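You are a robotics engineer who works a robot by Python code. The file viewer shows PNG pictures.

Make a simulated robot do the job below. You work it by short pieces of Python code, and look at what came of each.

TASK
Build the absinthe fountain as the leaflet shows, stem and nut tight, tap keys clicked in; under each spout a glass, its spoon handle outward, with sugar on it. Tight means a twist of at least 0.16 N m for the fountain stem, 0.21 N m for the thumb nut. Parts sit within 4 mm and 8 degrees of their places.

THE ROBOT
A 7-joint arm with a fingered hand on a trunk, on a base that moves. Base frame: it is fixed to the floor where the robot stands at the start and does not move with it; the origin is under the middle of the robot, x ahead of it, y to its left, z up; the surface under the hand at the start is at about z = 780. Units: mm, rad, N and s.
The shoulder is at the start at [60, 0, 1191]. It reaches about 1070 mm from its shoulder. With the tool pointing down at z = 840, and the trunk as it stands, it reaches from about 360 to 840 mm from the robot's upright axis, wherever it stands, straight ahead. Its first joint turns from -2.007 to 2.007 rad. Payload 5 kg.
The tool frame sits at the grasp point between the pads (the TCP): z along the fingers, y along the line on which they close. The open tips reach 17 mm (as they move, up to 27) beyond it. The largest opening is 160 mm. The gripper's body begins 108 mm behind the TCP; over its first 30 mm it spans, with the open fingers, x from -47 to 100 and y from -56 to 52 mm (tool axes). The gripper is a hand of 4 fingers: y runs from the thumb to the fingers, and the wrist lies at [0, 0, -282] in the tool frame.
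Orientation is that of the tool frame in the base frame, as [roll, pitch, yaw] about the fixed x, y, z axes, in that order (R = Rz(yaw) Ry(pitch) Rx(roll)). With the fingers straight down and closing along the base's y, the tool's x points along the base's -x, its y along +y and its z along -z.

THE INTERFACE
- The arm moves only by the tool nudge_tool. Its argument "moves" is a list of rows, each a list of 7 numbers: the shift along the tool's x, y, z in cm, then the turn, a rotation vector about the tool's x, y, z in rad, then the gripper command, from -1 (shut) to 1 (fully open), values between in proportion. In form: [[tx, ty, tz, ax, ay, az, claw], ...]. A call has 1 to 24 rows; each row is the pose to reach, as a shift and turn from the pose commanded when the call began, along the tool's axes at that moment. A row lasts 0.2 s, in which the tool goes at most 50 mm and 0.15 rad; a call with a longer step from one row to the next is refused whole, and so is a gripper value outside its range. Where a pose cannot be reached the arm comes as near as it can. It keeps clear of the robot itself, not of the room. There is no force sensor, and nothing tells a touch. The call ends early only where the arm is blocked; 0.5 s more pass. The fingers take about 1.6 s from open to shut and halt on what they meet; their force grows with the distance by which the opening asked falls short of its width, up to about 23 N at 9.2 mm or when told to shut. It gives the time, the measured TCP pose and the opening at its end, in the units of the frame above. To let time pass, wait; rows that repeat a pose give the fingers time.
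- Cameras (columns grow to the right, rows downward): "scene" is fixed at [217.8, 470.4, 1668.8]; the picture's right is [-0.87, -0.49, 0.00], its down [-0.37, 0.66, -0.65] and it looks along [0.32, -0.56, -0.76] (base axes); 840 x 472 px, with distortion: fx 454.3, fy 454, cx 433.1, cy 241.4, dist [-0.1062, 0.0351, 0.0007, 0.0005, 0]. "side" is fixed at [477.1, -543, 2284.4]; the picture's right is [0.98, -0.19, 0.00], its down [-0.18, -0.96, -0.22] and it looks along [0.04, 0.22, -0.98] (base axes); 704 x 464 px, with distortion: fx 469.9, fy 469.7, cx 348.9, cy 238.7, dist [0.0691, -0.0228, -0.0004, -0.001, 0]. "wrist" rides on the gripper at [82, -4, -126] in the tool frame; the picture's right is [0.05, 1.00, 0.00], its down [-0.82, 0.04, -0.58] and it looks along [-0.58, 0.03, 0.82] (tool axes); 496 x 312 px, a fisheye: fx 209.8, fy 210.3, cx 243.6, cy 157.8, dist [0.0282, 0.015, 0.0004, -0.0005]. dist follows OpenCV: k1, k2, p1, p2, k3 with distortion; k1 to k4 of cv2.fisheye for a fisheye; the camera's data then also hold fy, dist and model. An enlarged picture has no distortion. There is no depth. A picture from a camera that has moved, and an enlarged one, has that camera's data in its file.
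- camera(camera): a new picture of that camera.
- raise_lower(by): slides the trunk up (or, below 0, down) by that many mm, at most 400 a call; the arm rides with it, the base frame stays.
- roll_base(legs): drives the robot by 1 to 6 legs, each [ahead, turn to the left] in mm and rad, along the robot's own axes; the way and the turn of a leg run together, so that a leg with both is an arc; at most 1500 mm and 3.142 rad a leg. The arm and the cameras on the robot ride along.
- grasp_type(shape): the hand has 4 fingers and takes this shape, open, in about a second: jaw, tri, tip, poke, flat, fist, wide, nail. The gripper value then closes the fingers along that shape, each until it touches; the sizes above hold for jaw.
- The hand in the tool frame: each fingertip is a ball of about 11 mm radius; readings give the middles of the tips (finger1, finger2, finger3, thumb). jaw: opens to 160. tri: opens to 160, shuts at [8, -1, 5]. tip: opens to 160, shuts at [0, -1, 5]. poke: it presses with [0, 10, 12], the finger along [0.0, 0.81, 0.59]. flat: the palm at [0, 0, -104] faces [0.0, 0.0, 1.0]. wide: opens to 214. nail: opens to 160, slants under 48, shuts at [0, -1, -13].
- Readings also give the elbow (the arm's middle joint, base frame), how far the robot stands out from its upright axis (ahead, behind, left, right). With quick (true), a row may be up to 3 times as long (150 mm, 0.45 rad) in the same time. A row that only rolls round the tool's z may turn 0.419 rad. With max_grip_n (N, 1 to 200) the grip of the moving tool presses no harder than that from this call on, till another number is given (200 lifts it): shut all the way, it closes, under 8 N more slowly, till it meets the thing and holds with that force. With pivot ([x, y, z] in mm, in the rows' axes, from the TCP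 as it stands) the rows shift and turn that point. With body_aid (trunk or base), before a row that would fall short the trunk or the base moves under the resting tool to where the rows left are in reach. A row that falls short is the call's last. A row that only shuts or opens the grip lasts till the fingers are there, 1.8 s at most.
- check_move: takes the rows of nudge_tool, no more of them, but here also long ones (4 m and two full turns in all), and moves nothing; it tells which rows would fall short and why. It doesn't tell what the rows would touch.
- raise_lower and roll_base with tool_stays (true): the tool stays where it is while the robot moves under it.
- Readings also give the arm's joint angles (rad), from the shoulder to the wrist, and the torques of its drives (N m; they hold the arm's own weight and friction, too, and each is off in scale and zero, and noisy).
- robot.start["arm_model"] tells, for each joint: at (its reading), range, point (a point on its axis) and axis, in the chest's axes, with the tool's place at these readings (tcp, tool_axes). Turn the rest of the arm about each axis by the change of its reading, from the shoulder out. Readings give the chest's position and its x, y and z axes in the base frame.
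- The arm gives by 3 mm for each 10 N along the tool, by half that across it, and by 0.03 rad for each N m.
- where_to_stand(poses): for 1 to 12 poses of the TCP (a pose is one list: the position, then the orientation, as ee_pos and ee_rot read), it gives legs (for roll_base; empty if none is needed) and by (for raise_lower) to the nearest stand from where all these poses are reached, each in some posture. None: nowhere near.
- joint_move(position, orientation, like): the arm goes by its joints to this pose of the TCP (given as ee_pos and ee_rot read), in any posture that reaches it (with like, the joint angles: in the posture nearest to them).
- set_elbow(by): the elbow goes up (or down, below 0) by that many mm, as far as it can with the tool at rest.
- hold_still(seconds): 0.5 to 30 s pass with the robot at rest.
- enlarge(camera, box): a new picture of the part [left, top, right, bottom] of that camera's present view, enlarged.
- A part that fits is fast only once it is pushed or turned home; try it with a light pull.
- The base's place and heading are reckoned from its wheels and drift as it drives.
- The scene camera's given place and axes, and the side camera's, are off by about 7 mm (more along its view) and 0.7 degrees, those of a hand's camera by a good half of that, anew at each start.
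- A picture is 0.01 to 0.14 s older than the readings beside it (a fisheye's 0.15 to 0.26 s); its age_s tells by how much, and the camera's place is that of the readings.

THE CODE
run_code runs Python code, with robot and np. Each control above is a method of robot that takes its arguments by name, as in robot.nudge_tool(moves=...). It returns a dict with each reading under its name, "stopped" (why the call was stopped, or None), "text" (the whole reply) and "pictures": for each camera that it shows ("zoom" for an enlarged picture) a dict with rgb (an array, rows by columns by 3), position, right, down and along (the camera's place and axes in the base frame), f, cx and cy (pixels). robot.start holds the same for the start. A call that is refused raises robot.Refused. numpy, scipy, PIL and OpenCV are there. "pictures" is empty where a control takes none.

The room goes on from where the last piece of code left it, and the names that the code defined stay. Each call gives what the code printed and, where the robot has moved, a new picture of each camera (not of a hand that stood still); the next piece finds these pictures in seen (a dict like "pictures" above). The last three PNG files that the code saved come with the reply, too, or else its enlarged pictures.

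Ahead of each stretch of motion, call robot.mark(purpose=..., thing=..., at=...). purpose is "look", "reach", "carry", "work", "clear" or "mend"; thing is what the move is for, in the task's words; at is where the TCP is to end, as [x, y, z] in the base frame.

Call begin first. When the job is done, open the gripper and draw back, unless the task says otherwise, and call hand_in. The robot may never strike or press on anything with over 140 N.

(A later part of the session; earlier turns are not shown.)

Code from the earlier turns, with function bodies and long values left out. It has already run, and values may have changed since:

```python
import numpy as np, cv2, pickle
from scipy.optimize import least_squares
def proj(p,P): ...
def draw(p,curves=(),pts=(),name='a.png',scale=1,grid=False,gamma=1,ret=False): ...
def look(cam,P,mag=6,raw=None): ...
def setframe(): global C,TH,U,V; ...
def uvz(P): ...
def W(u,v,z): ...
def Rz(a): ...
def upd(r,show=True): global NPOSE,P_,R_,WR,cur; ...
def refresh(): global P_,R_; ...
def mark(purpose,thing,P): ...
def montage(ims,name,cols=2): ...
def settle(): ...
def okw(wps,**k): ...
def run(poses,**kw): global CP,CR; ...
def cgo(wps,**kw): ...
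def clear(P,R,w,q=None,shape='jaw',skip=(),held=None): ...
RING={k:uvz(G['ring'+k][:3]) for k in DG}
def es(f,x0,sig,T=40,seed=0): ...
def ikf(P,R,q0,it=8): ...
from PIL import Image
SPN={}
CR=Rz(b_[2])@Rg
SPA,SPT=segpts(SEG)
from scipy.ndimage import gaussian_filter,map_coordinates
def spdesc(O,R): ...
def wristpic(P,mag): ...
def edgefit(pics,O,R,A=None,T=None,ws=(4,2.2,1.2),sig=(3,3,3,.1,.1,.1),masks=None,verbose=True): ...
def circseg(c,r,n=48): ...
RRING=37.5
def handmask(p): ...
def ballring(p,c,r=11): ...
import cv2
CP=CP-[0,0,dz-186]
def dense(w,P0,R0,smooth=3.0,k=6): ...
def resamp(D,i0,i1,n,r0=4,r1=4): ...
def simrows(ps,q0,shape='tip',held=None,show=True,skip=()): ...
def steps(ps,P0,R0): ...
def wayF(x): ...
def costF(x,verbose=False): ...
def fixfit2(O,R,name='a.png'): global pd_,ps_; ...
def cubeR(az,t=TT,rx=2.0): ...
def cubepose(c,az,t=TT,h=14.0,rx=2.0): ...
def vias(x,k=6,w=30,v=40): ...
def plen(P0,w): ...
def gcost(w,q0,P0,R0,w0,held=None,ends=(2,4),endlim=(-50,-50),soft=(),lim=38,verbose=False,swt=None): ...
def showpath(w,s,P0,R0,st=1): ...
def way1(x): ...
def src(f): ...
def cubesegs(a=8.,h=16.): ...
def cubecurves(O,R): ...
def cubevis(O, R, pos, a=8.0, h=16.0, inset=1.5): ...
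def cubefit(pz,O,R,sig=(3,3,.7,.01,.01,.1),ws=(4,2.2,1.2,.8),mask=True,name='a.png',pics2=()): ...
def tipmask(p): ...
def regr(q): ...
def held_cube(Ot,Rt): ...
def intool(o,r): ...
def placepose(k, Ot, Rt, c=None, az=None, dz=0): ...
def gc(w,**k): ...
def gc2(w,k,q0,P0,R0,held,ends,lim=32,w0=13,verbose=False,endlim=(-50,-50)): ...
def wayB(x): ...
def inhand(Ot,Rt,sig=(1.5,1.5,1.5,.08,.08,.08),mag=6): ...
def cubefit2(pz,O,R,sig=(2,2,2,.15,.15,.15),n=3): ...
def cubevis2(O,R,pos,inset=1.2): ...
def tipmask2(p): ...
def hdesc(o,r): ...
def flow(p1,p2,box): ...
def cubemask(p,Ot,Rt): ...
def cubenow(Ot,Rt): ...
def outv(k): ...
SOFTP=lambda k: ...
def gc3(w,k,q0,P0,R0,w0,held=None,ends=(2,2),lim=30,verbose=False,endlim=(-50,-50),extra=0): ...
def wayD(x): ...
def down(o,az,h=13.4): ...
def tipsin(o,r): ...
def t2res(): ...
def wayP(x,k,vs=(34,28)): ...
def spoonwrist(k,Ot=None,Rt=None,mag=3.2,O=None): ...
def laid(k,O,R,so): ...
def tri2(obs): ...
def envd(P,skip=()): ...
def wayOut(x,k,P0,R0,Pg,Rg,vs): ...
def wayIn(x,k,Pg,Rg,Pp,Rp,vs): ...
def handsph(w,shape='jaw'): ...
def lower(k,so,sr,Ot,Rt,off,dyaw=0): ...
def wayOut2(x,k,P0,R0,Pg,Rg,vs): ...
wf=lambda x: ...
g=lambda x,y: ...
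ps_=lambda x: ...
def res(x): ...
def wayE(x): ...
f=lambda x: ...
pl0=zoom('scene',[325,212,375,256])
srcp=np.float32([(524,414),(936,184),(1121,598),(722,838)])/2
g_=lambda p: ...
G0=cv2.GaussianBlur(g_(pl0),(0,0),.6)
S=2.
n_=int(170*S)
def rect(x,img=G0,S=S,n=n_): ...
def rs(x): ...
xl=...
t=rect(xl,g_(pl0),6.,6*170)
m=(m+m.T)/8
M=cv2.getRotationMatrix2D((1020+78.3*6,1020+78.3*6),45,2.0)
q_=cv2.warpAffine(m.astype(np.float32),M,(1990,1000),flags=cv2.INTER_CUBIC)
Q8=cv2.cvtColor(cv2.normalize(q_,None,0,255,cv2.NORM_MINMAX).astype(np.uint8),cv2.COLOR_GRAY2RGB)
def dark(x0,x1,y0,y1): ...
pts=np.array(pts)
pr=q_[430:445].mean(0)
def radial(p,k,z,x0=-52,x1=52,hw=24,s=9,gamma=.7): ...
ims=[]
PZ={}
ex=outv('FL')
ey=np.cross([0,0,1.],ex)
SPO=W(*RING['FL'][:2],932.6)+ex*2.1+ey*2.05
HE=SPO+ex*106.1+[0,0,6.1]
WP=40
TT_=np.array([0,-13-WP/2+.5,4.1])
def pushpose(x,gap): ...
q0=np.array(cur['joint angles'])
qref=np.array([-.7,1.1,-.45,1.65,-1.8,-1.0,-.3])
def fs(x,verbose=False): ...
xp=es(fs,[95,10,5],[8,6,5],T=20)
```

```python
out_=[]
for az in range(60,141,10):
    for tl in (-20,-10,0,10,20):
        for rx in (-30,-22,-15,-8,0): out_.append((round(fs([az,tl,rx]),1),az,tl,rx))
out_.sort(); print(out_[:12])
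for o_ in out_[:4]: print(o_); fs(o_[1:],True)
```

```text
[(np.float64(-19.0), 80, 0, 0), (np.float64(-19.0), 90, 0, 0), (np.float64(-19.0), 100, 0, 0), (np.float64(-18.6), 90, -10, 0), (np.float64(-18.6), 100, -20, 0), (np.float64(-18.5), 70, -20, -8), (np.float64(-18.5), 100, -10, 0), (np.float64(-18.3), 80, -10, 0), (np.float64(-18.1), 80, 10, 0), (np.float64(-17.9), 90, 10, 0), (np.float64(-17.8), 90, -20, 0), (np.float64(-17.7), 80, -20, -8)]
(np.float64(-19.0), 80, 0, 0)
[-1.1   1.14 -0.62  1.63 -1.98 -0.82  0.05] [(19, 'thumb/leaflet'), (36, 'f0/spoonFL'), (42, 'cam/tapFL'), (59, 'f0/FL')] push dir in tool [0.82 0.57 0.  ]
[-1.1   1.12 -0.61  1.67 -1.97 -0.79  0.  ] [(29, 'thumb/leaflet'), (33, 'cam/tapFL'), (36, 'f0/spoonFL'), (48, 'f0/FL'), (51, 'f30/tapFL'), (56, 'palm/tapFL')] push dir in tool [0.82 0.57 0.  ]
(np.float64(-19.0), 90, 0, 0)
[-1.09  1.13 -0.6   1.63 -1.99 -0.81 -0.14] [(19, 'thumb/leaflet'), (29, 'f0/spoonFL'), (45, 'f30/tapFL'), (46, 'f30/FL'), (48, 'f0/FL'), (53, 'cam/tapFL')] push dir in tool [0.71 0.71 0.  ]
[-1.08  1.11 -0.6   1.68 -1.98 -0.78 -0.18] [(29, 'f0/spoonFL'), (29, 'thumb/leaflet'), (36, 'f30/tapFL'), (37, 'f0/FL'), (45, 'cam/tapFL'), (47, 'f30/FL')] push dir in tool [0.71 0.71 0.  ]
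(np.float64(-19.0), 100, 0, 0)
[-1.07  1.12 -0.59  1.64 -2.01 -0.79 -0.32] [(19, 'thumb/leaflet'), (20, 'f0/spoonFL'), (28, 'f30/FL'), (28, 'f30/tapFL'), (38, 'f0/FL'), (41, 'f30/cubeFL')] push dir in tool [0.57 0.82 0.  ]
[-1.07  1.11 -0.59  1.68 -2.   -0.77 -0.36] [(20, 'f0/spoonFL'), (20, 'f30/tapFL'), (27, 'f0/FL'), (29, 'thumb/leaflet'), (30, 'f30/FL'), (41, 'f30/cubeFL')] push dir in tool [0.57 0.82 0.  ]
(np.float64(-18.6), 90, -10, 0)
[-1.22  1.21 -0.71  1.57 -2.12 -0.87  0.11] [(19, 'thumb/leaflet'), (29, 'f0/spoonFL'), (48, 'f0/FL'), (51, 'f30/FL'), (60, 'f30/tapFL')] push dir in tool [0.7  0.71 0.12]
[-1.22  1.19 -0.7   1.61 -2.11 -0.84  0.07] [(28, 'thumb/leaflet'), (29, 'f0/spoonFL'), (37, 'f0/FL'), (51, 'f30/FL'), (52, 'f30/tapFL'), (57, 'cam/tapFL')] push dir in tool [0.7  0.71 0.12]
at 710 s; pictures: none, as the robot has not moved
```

```python
xp=[83,-4,-2]; fs(xp,True)
Pq,Rq=pushpose(xp,8); print(uvz(Pq))
SPN['FL']=(np.array([113.,115.9,935.]),np.array([150.5,153.4,938.]))
P0,R0=CP.copy(),CR.copy()
def wayM(x): return [(a[0],a[1],WP,38) for a in vias(x)]+[(Pq+[0,0,45]+ex*2,Rq,WP,26),(Pq,Rq,WP,12)]
f=lambda x:gc3(wayM(x),'FL',q0,P0,R0,160,lim=42,ends=(1,4),endlim=(40,15))[0]
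xm=es(f,[165,-185,1120,59,25,-8, 250,-20,1110,50,28,3, 190,120,1060,75,10,0],[16,16,16,7,5,5]*3,T=80)
c,s=gc3(wayM(xm),'FL',q0,P0,R0,160,lim=42,verbose=True); showpath(wayM(xm),s,P0,R0); print(okw(wayM(xm)))
```

```text
[-1.17  1.16 -0.66  1.63 -2.03 -0.79  0.06] [(19, 'thumb/leaflet'), (34, 'f0/spoonFL'), (47, 'cam/tapFL'), (55, 'f0/FL'), (60, 'f30/FL')] push dir in tool [0.79 0.62 0.03]
[-1.17  1.14 -0.66  1.67 -2.01 -0.77  0.02] [(29, 'thumb/leaflet'), (34, 'f0/spoonFL'), (39, 'cam/tapFL'), (44, 'f0/FL'), (54, 'f30/tapFL'), (59, 'f30/FL')] push dir in tool [0.79 0.62 0.03]
[135.87  175.274 941.656]
evals 730 cost 42.8 [ 173. -183. 1123.   50.   21.  -12.  242.  -55. 1122.   36.   21.   -6.  195.   65. 1100.   60.   14.    3.]
rows 28 err 0.2 marg 0.67 q [-1.19  1.18 -0.69  1.64 -1.97 -0.81  0.04] sw -38 dqmax 0.13 [(20, 27, 'thumb/leaflet')]
0 [ -81. -342. 1065.] min 169 f-30 spoonNR [ 0.03  0.92 -0.81  1.89 -1.66 -1.36 -0.93]
1 [ -57. -327. 1071.] min 162 f-30 spoonNR [-0.02  0.9  -0.81  1.89 -1.66 -1.34 -0.89]
2 [ -25. -307. 1078.] min 154 f-30 tapNR [-0.09  0.88 -0.8   1.89 -1.66 -1.32 -0.83]
3 [   6. -288. 1085.] min 133 f-30 tapNR [-0.15  0.86 -0.79  1.88 -1.66 -1.29 -0.77]
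4 [  38. -268. 1092.] min 118 f-30 tapNR [-0.2   0.85 -0.78  1.86 -1.66 -1.27 -0.71]
5 [  69. -248. 1100.] min 102 f-30 stem [-0.26  0.84 -0.77  1.83 -1.66 -1.25 -0.64]
6 [ 101. -228. 1107.] min 79 f-30 stem [-0.31  0.84 -0.76  1.8  -1.67 -1.24 -0.56]
7 [ 132. -209. 1114.] min 64 f-30 stem [-0.35  0.84 -0.75  1.75 -1.68 -1.23 -0.49]
8 [ 163. -188. 1121.] min 56 f-30 stem [-0.39  0.85 -0.75  1.7  -1.69 -1.22 -0.4 ]
9 [ 186. -160. 1123.] min 49 f-30 stem [-0.45  0.85 -0.74  1.69 -1.68 -1.18 -0.3 ]
10 [ 204. -126. 1123.] min 42 f30 tapFR [-0.52  0.85 -0.74  1.69 -1.68 -1.12 -0.18]
11 [ 222.  -93. 1122.] min 44 f30 stem [-0.59  0.85 -0.74  1.69 -1.67 -1.07 -0.05]
12 [ 236.  -60. 1121.] min 49 thumb wall [-0.66  0.86 -0.75  1.68 -1.68 -1.03  0.07]
13 [ 231.  -25. 1116.] min 51 thumb wall [-0.72  0.86 -0.75  1.69 -1.71 -1.02  0.11]
14 [ 217.   10. 1110.] min 46 f30 tapFL [-0.79  0.86 -0.75  1.71 -1.75 -1.02  0.11]
15 [ 203.   44. 1104.] min 43 f30 tapFL [-0.85  0.86 -0.74  1.71 -1.79 -1.03  0.12]
16 [ 192.   71. 1093.] min 44 f30 tapFL [-0.9   0.87 -0.74  1.72 -1.83 -1.02  0.12]
17 [ 183.   89. 1076.] min 42 f30 tapFL [-0.96  0.9  -0.74  1.72 -1.85 -0.99  0.1 ]
18 [ 174.  106. 1058.] min 44 f30 tapFL [-1.01  0.93 -0.74  1.72 -1.88 -0.96  0.08]
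19 [ 165.  123. 1041.] min 47 f30 tapFL [-1.06  0.97 -0.74  1.72 -1.91 -0.93  0.07]
20 [ 156.  140. 1024.] min 54 f30 tapFL [-1.11  1.01 -0.74  1.71 -1.94 -0.91  0.07]
21 [ 147.  157. 1006.] min 48 thumb leaflet [-1.16  1.05 -0.74  1.69 -1.97 -0.89  0.07]
22 [139. 172. 990.] min 34 thumb spoonFL [-1.21  1.09 -0.74  1.67 -2.   -0.87  0.08]
23 [137. 176. 976.] min 24 thumb spoonFL [-1.21  1.12 -0.73  1.66 -2.   -0.86  0.07]
24 [137. 176. 964.] min 16 thumb spoonFL [-1.21  1.14 -0.72  1.65 -1.99 -0.84  0.06]
25 [136. 176. 952.] min 10 thumb spoonFL [-1.2   1.16 -0.7   1.64 -1.98 -0.83  0.05]
26 [136. 175. 943.] min 7 thumb spoonFL [-1.19  1.17 -0.69  1.64 -1.97 -0.81  0.04]
27 [136. 175. 942.] min 7 thumb spoonFL [-1.19  1.18 -0.69  1.64 -1.97 -0.81  0.04]
(True, 'every row is in reach')
at 710 s; pictures: scene, wrist, side
```

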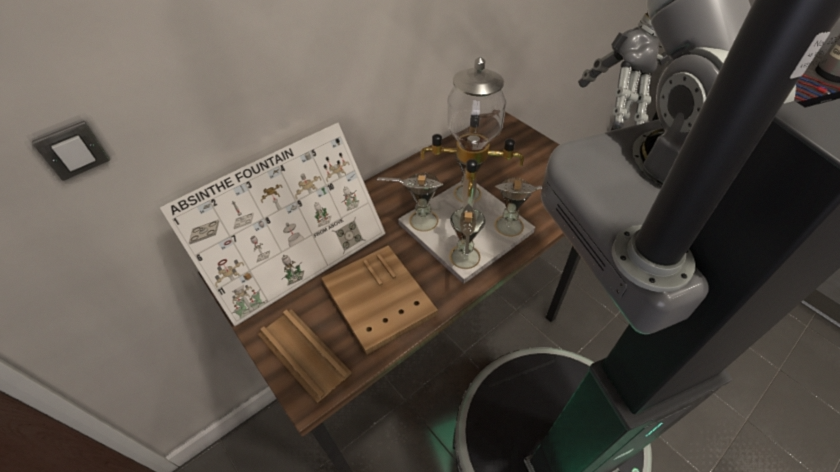

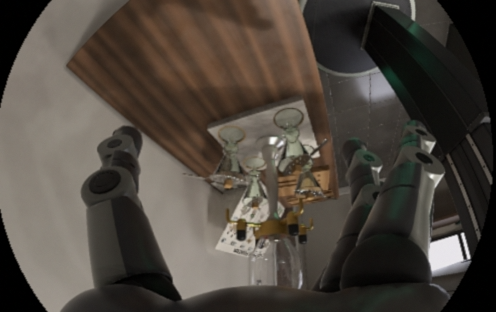

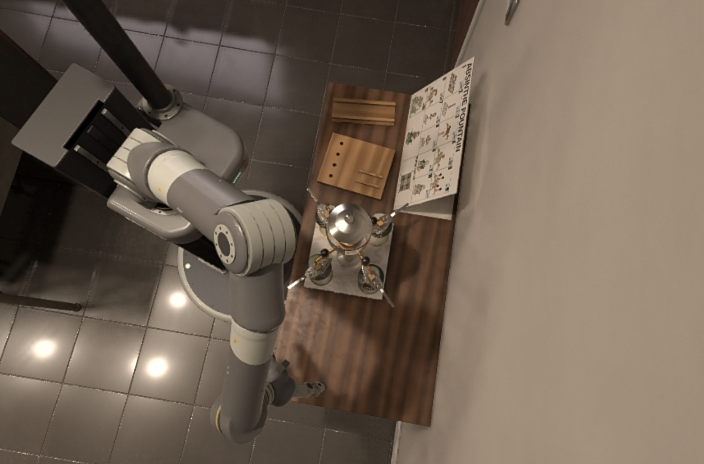

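```python
w=wayM(xm); w[-1]=(Pq+[0,0,22]+ex*1,Rq,WP,16)
D=dense(w,CP,CR,smooth=2.2); c1=resamp(D,0,len(D)-1,24,1,1); st=steps(c1,CP,CR); print(st)
assert st[0].max()<48 and st[1].max()<.145
qq=simrows(c1,q0,show=False)
mark('mend','spoon',Pq-ex*11)
r=run(c1); settle(); print('pred',qq[-1].round(2))
def thumb(): return P_+R_@np.array(cur['fingertips'][3])
def spw(O):
    R=Rz(TH+np.radians(45.2)); pw=wristpic(O+R@[50,0,0],2.0); hm=handmask(pw)
    cs=np.array([[x,y,z] for x in (-8,11) for y in (-10,10) for z in (-1,18)]); hull=cv2.convexHull(proj(pw,O+cs@R.T).astype(np.float32))
    cm=lambda A,uv:np.array([cv2.pointPolygonTest(hull,(float(a),float(b)),False)<0 for a,b in uv])
    o,r=edgefit([pw],O,R,ws=(3,1.8,1.0,.7),sig=(3,3,2,.01,.01,.04),masks=[lambda A,uv:hm(A,uv)&cm(A,uv)])
    print('spoon',spdesc(o,r),'thumb in spoon frame',(r.T@(thumb()-o)).round(1))
    Image.fromarray(np.array(draw(pw,[o+SPA@r.T,ballring(pw,thumb(),13)],ret=True,gamma=.7,scale=3))).save('b.png')
    return o,r
so,sr=spw(SPO)
print(uvz(HE),uvz(so+sr@[106.1,0,6.1]))
```

```text
(array([ 1., 21., 42., 42., 42., 42., 42., 42., 41., 42., 42., 41., 39., 42., 42., 33., 29., 29., 29., 29., 28., 19.,  9.,  0.]), array([0.  , 0.01, 0.01, 0.01, 0.01, 0.01, 0.01, 0.01, 0.03, 0.1 , 0.1 , 0.09, 0.04, 0.1 , 0.1 , 0.09, 0.09, 0.09, 0.09, 0.09, 0.09, 0.03, 0.  , 0.  ]))
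t 715.5 stop None uvz [135.8 175.6 965. ] ori z=[ 0.028 -0.072 -0.997] ydir=173.2 yz=-0.036 w 40.8 
  q [-1.208, 1.134, -0.717, 1.658, -1.986, -0.84, 0.051] tau [-1.49, -26.49, -10.25, -6.66, -0.32, -0.11, -0.17]
  cmd [136.6 176.  963.7] err [-0.8 -0.4  1.3] [ 0.002 -0.002  0.002] rows 24 tips [-0.4, 30.8, 5.6] [0.4, -32.7, 4.3]
pred [-1.21  1.14 -0.72  1.65 -1.99 -0.84  0.06]
dx [-2.94  1.2   0.24] drot [-0.  -0.  -0.4] n [97] inl 0.97
spoon O [ 75.4  80.  932.8] head 44.8 pitch(handle up) 0.0 roll -0.0 thumb in spoon frame [130.1  -0.7  29.2]
[153.375 156.243 938.7  ] [150.665 154.787 938.958]
at 716 s; pictures: scene, wrist, side, b.png
```

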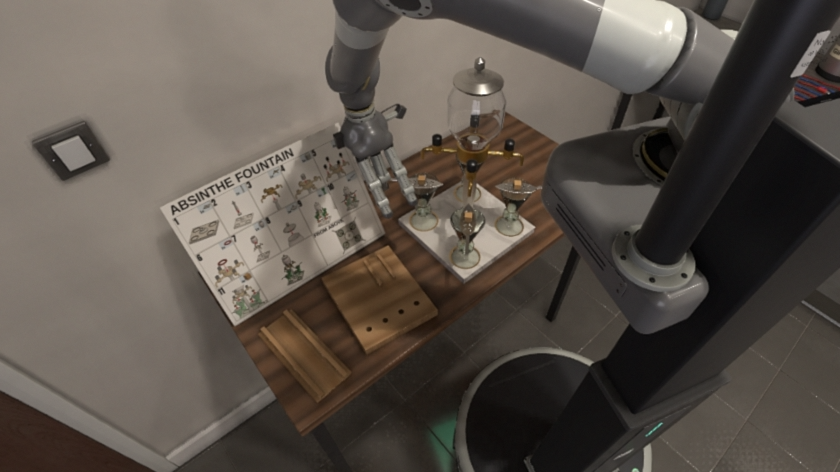

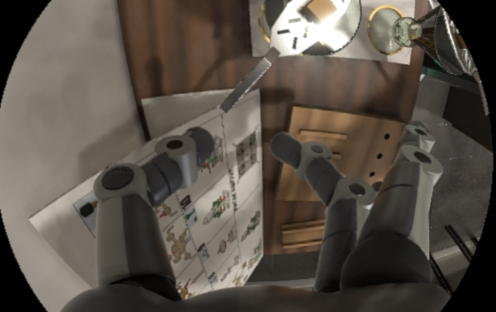

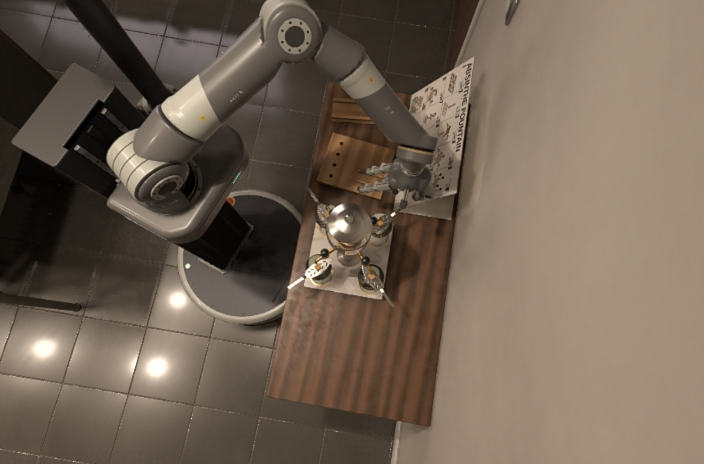

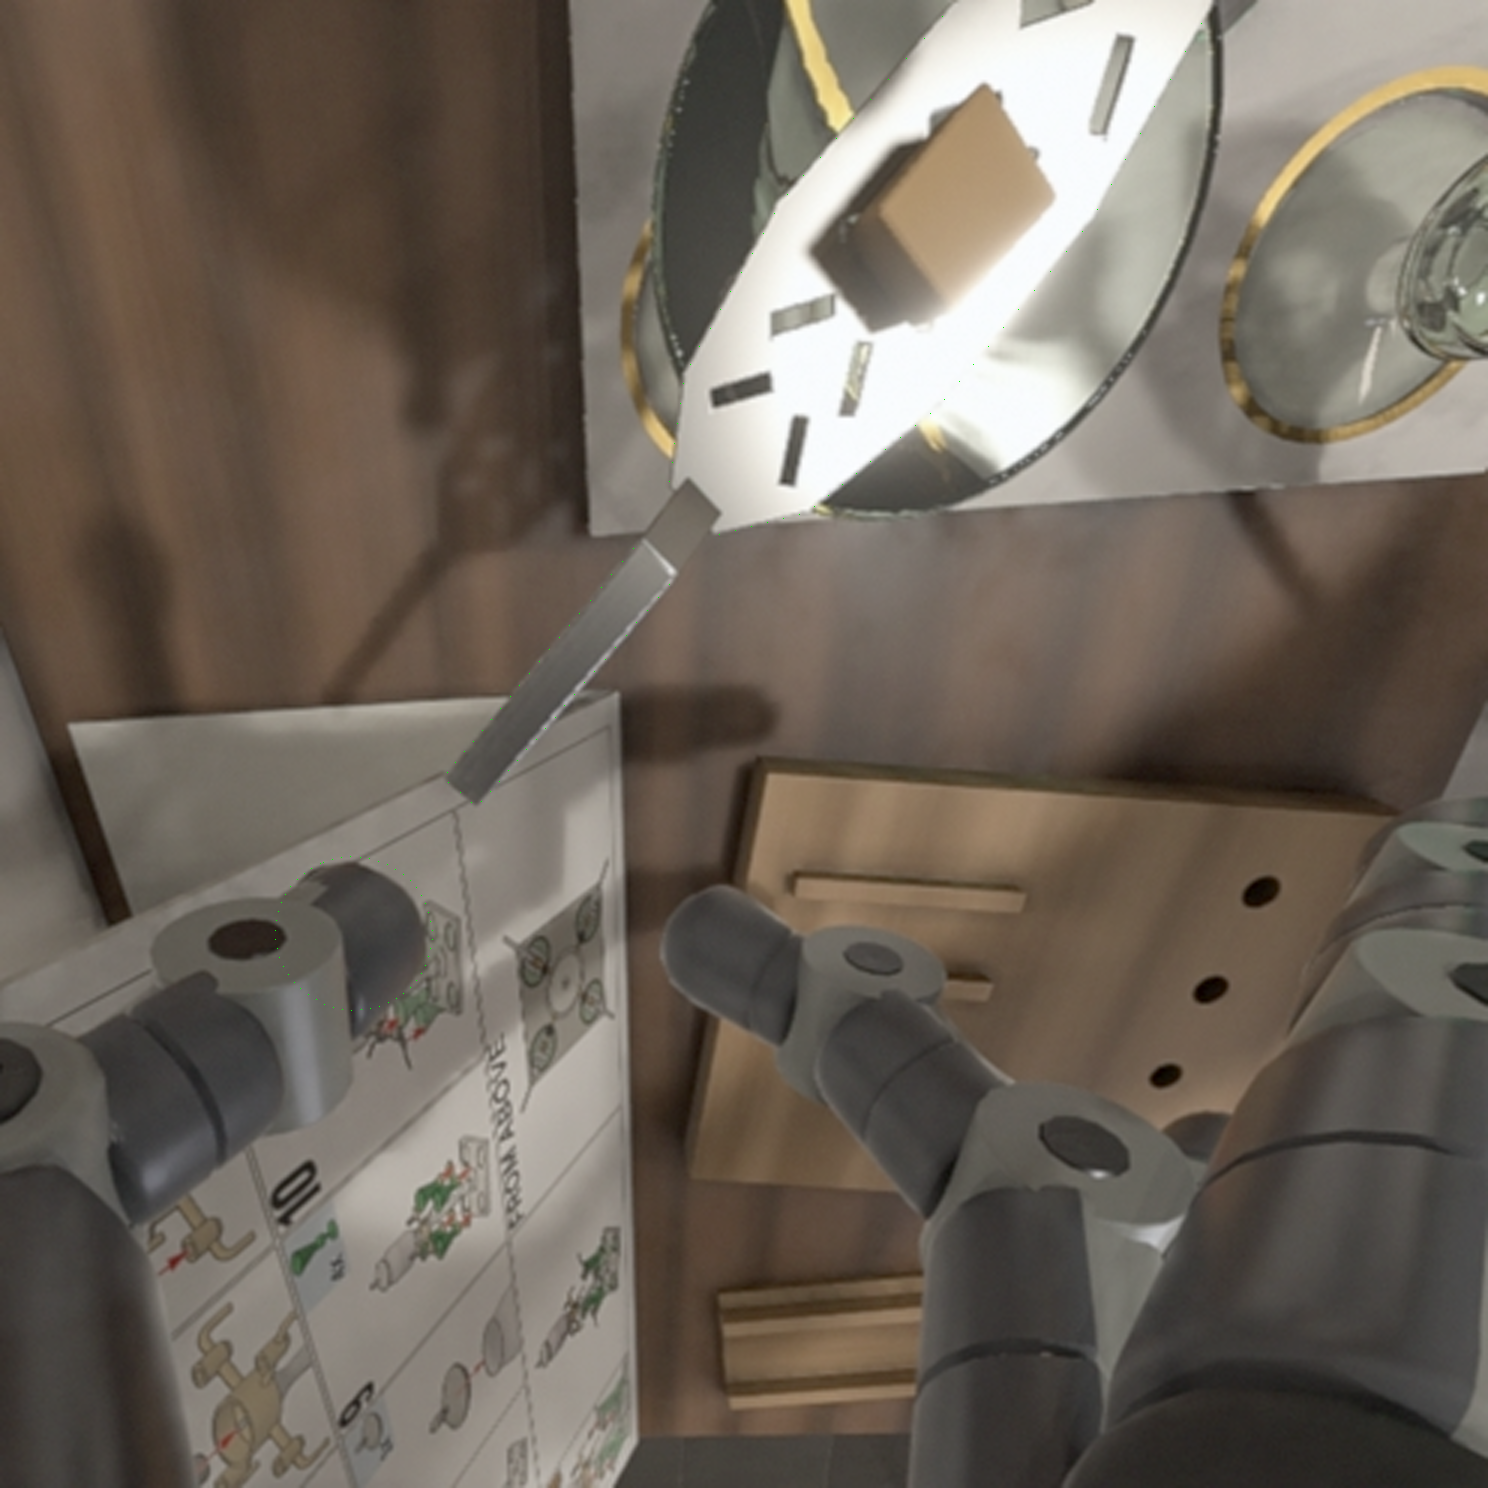

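```python
d=so+sr@[123.3,0,6.1]-thumb(); print((sr.T@d).round(1))
r=cgo([(P_+d-sr@[-2.5,0,-6],CR,None,9),(P_+d,CR,None,4)],smooth=1.6); settle()
so,sr=spw(so)
def sidecheck(name='m.png'):
    p=look('side',W(*RING['FL'][:2],932),12); a,b=radial(PZ['FL','side'],'FL',932.4),radial(p,'FL',932.4)
    p2=look('scene',W(*RING['FL'][:2],932),9); montage([a,b,radial(PZ['FL','scene'],'FL',932.4),radial(p2,'FL',932.4)],name,2)
sidecheck()
pz=wristpic(so+sr@[110,0,6],5); Image.fromarray(np.array(draw(pz,[so+SPA@sr.T,ballring(pz,thumb(),13)],ret=True,gamma=.7,scale=2))).save('a.png')
```

```text
[ -6.8   0.7 -23.1]
t 717.5 stop None uvz [131.1 171.6 942.5] ori z=[ 0.028 -0.07  -0.997] ydir=173.1 yz=-0.037 w 40.8 
  q [-1.19, 1.166, -0.689, 1.662, -1.962, -0.796, 0.007] tau [-1.32, -26.61, -10.1, -6.43, -0.26, -0.15, -0.22]
  cmd [130.4 171.6 942. ] err [0.8 0.  0.5] [ 0.003 -0.002 -0.002] rows 6 tips [-0.4, 30.8, 5.6] [0.4, -32.7, 4.3]
dx [ 0.89 -0.21  0.68] drot [ 0.  -0.2 -0.3] n [96] inl 0.94
spoon O [ 76.2  80.5 933.5] head 44.9 pitch(handle up) 0.2 roll 0.0 thumb in spoon frame [123.2  -0.3   5.6]
at 718 s; pictures: scene, wrist, side, b.png, m.png, a.png
```

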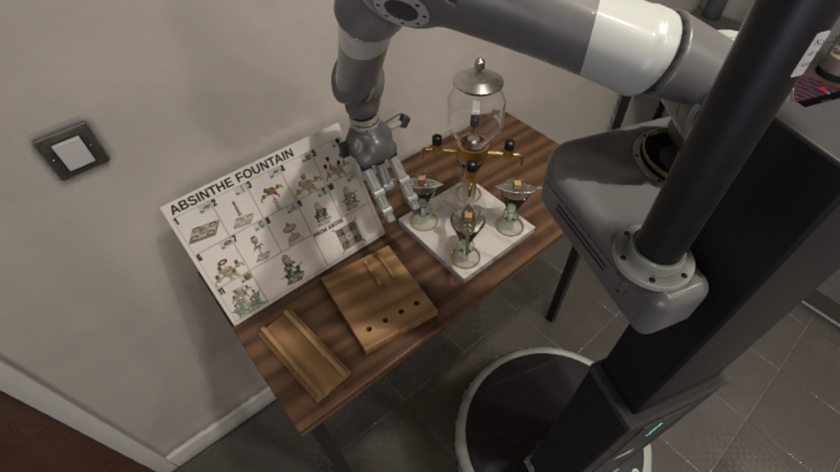

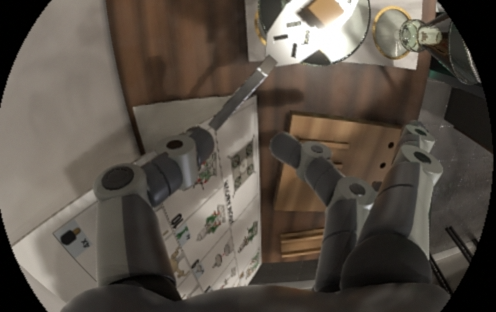

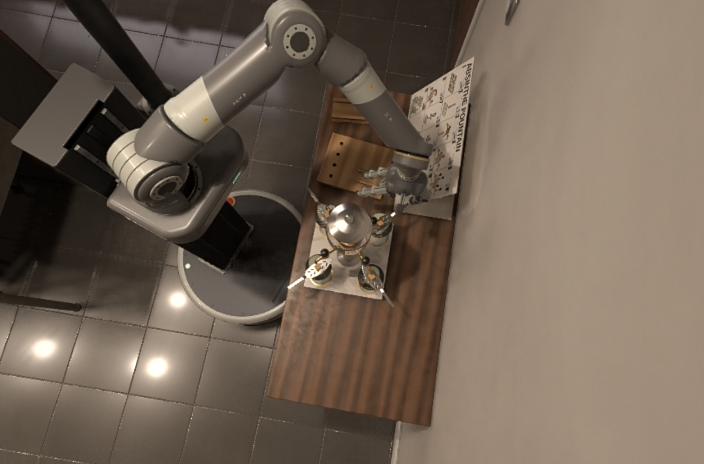

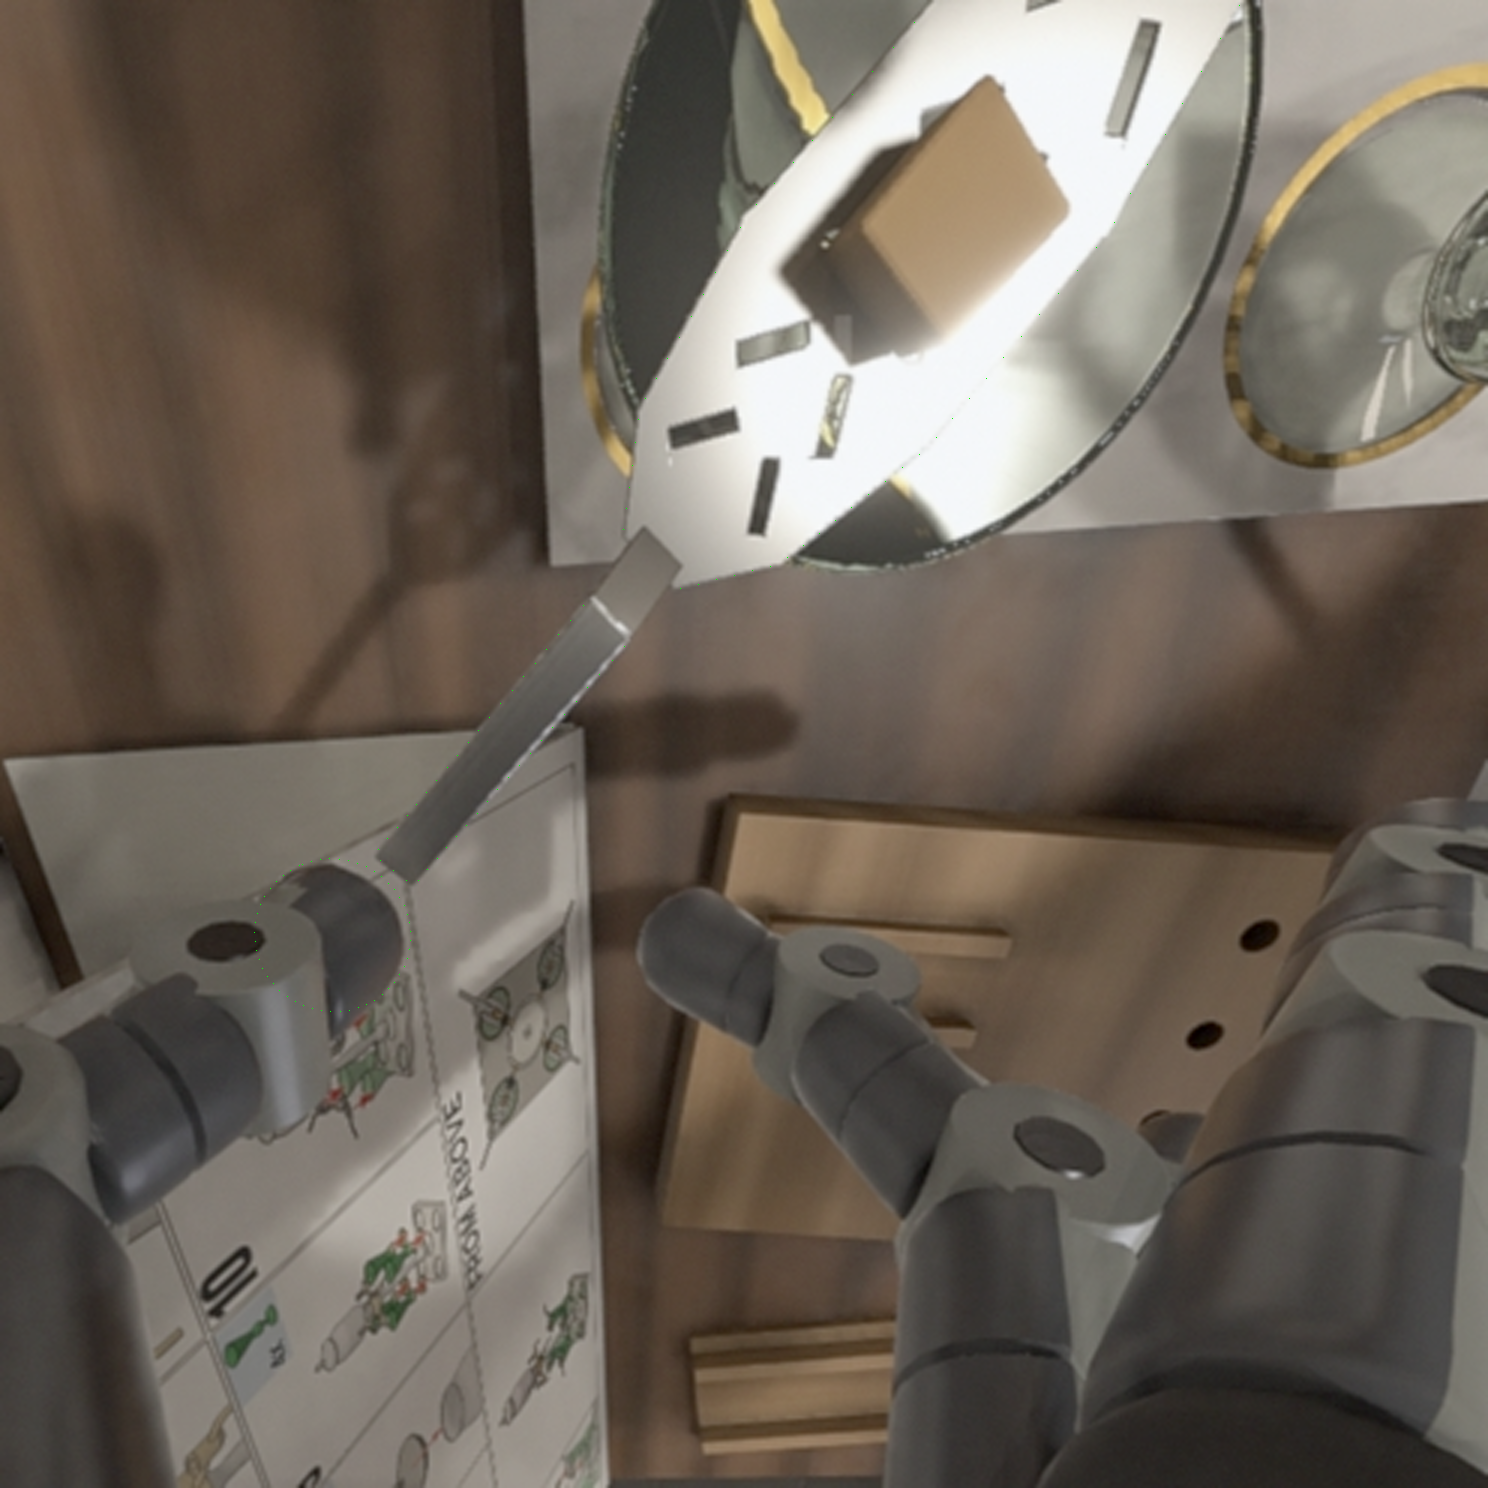

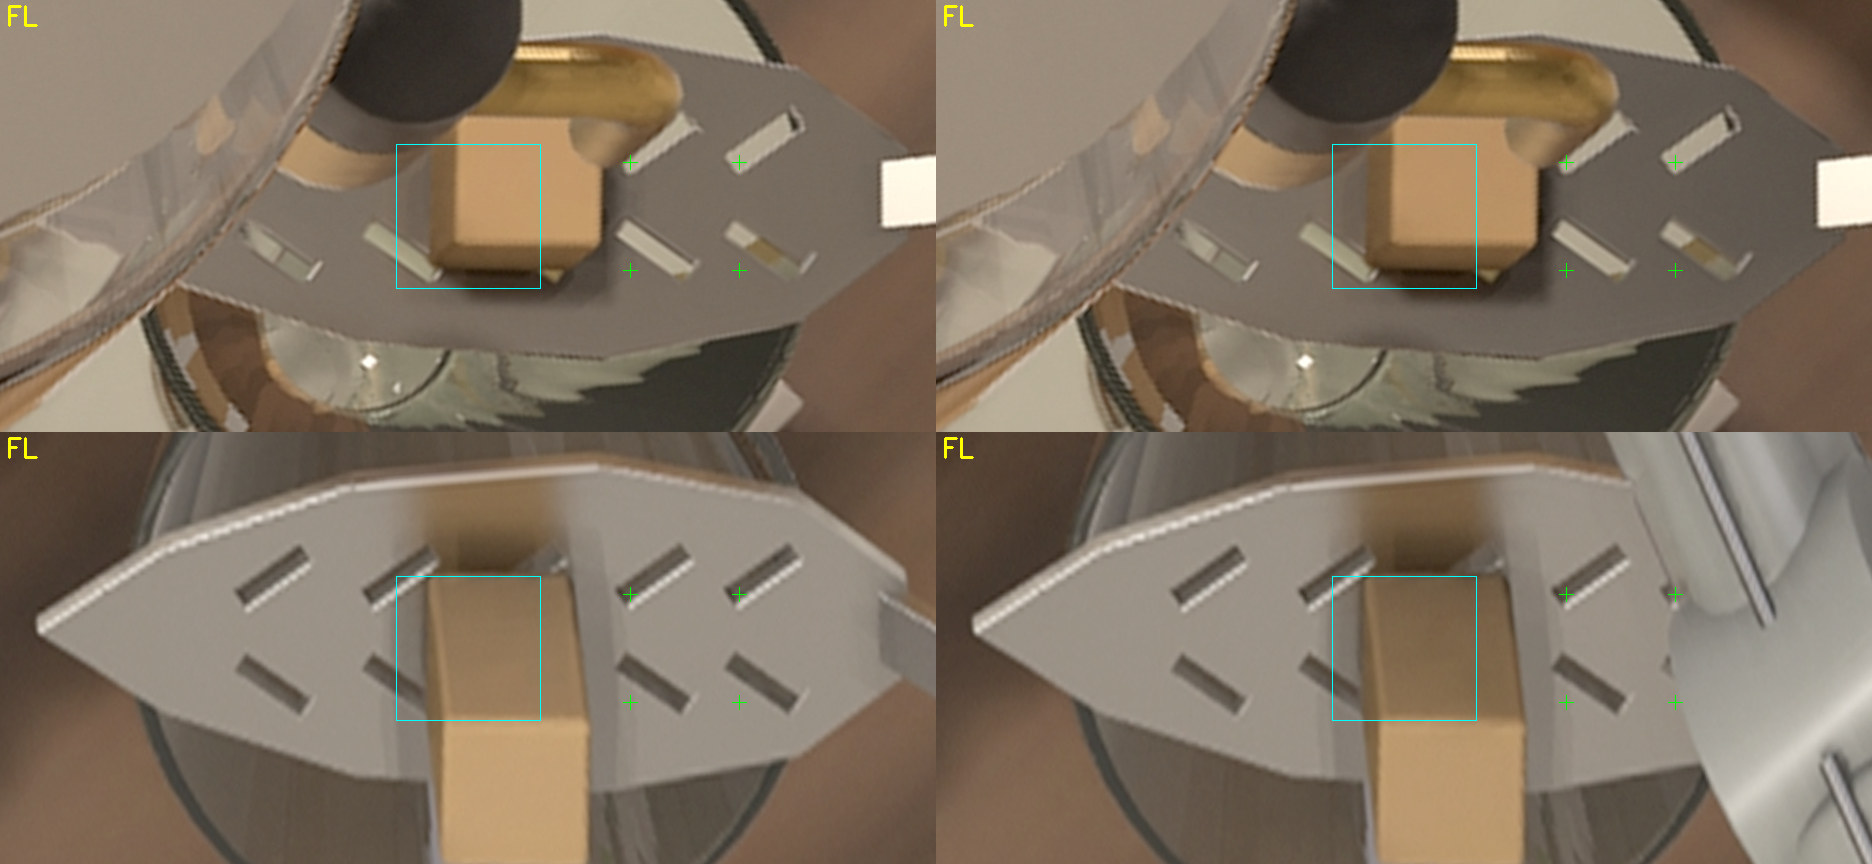

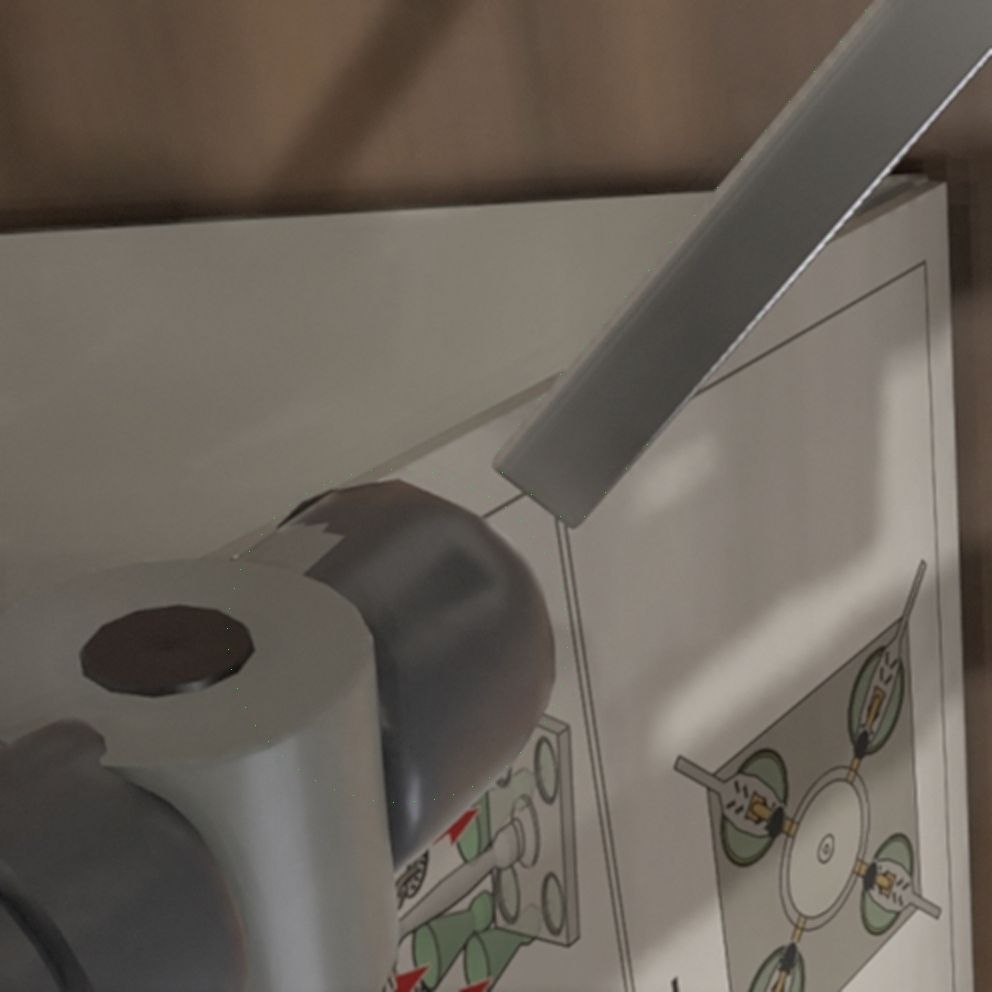

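```python
mark('work','spoon',P_-sr[:,0]*7.6)
dd=-np.r_[sr[:2,0],0]*7.6
r=cgo([(CP+dd+(P_-CP)*.3,CR,None,2.0)],smooth=1.6); settle()
so2,sr2=spw(so-sr[:,0]*3)
sidecheck()
```

```text
t 719.4 stop None uvz [125.9 167.2 944.5] ori z=[ 0.029 -0.07  -0.997] ydir=173.2 yz=-0.038 w 40.8 
  q [-1.192, 1.152, -0.688, 1.689, -1.958, -0.78, -0.017] tau [-2.15, -25.91, -10.38, -6.35, -0.27, -0.06, -0.1]
  cmd [125.3 166.3 942.3] err [0.5 1.  2.2] [ 0.002 -0.002  0.001] rows 6 tips [-0.4, 30.8, 5.6] [0.4, -32.7, 4.3]
dx [0.77 0.85 0.76] drot [ 0.  -0.  -0.5] n [91] inl 0.95
spoon O [ 74.   79.5 934.3] head 44.7 pitch(handle up) 0.0 roll 0.0 thumb in spoon frame [118.6  -0.1   6.9]
at 720 s; pictures: scene, wrist, side, b.png, m.png
```

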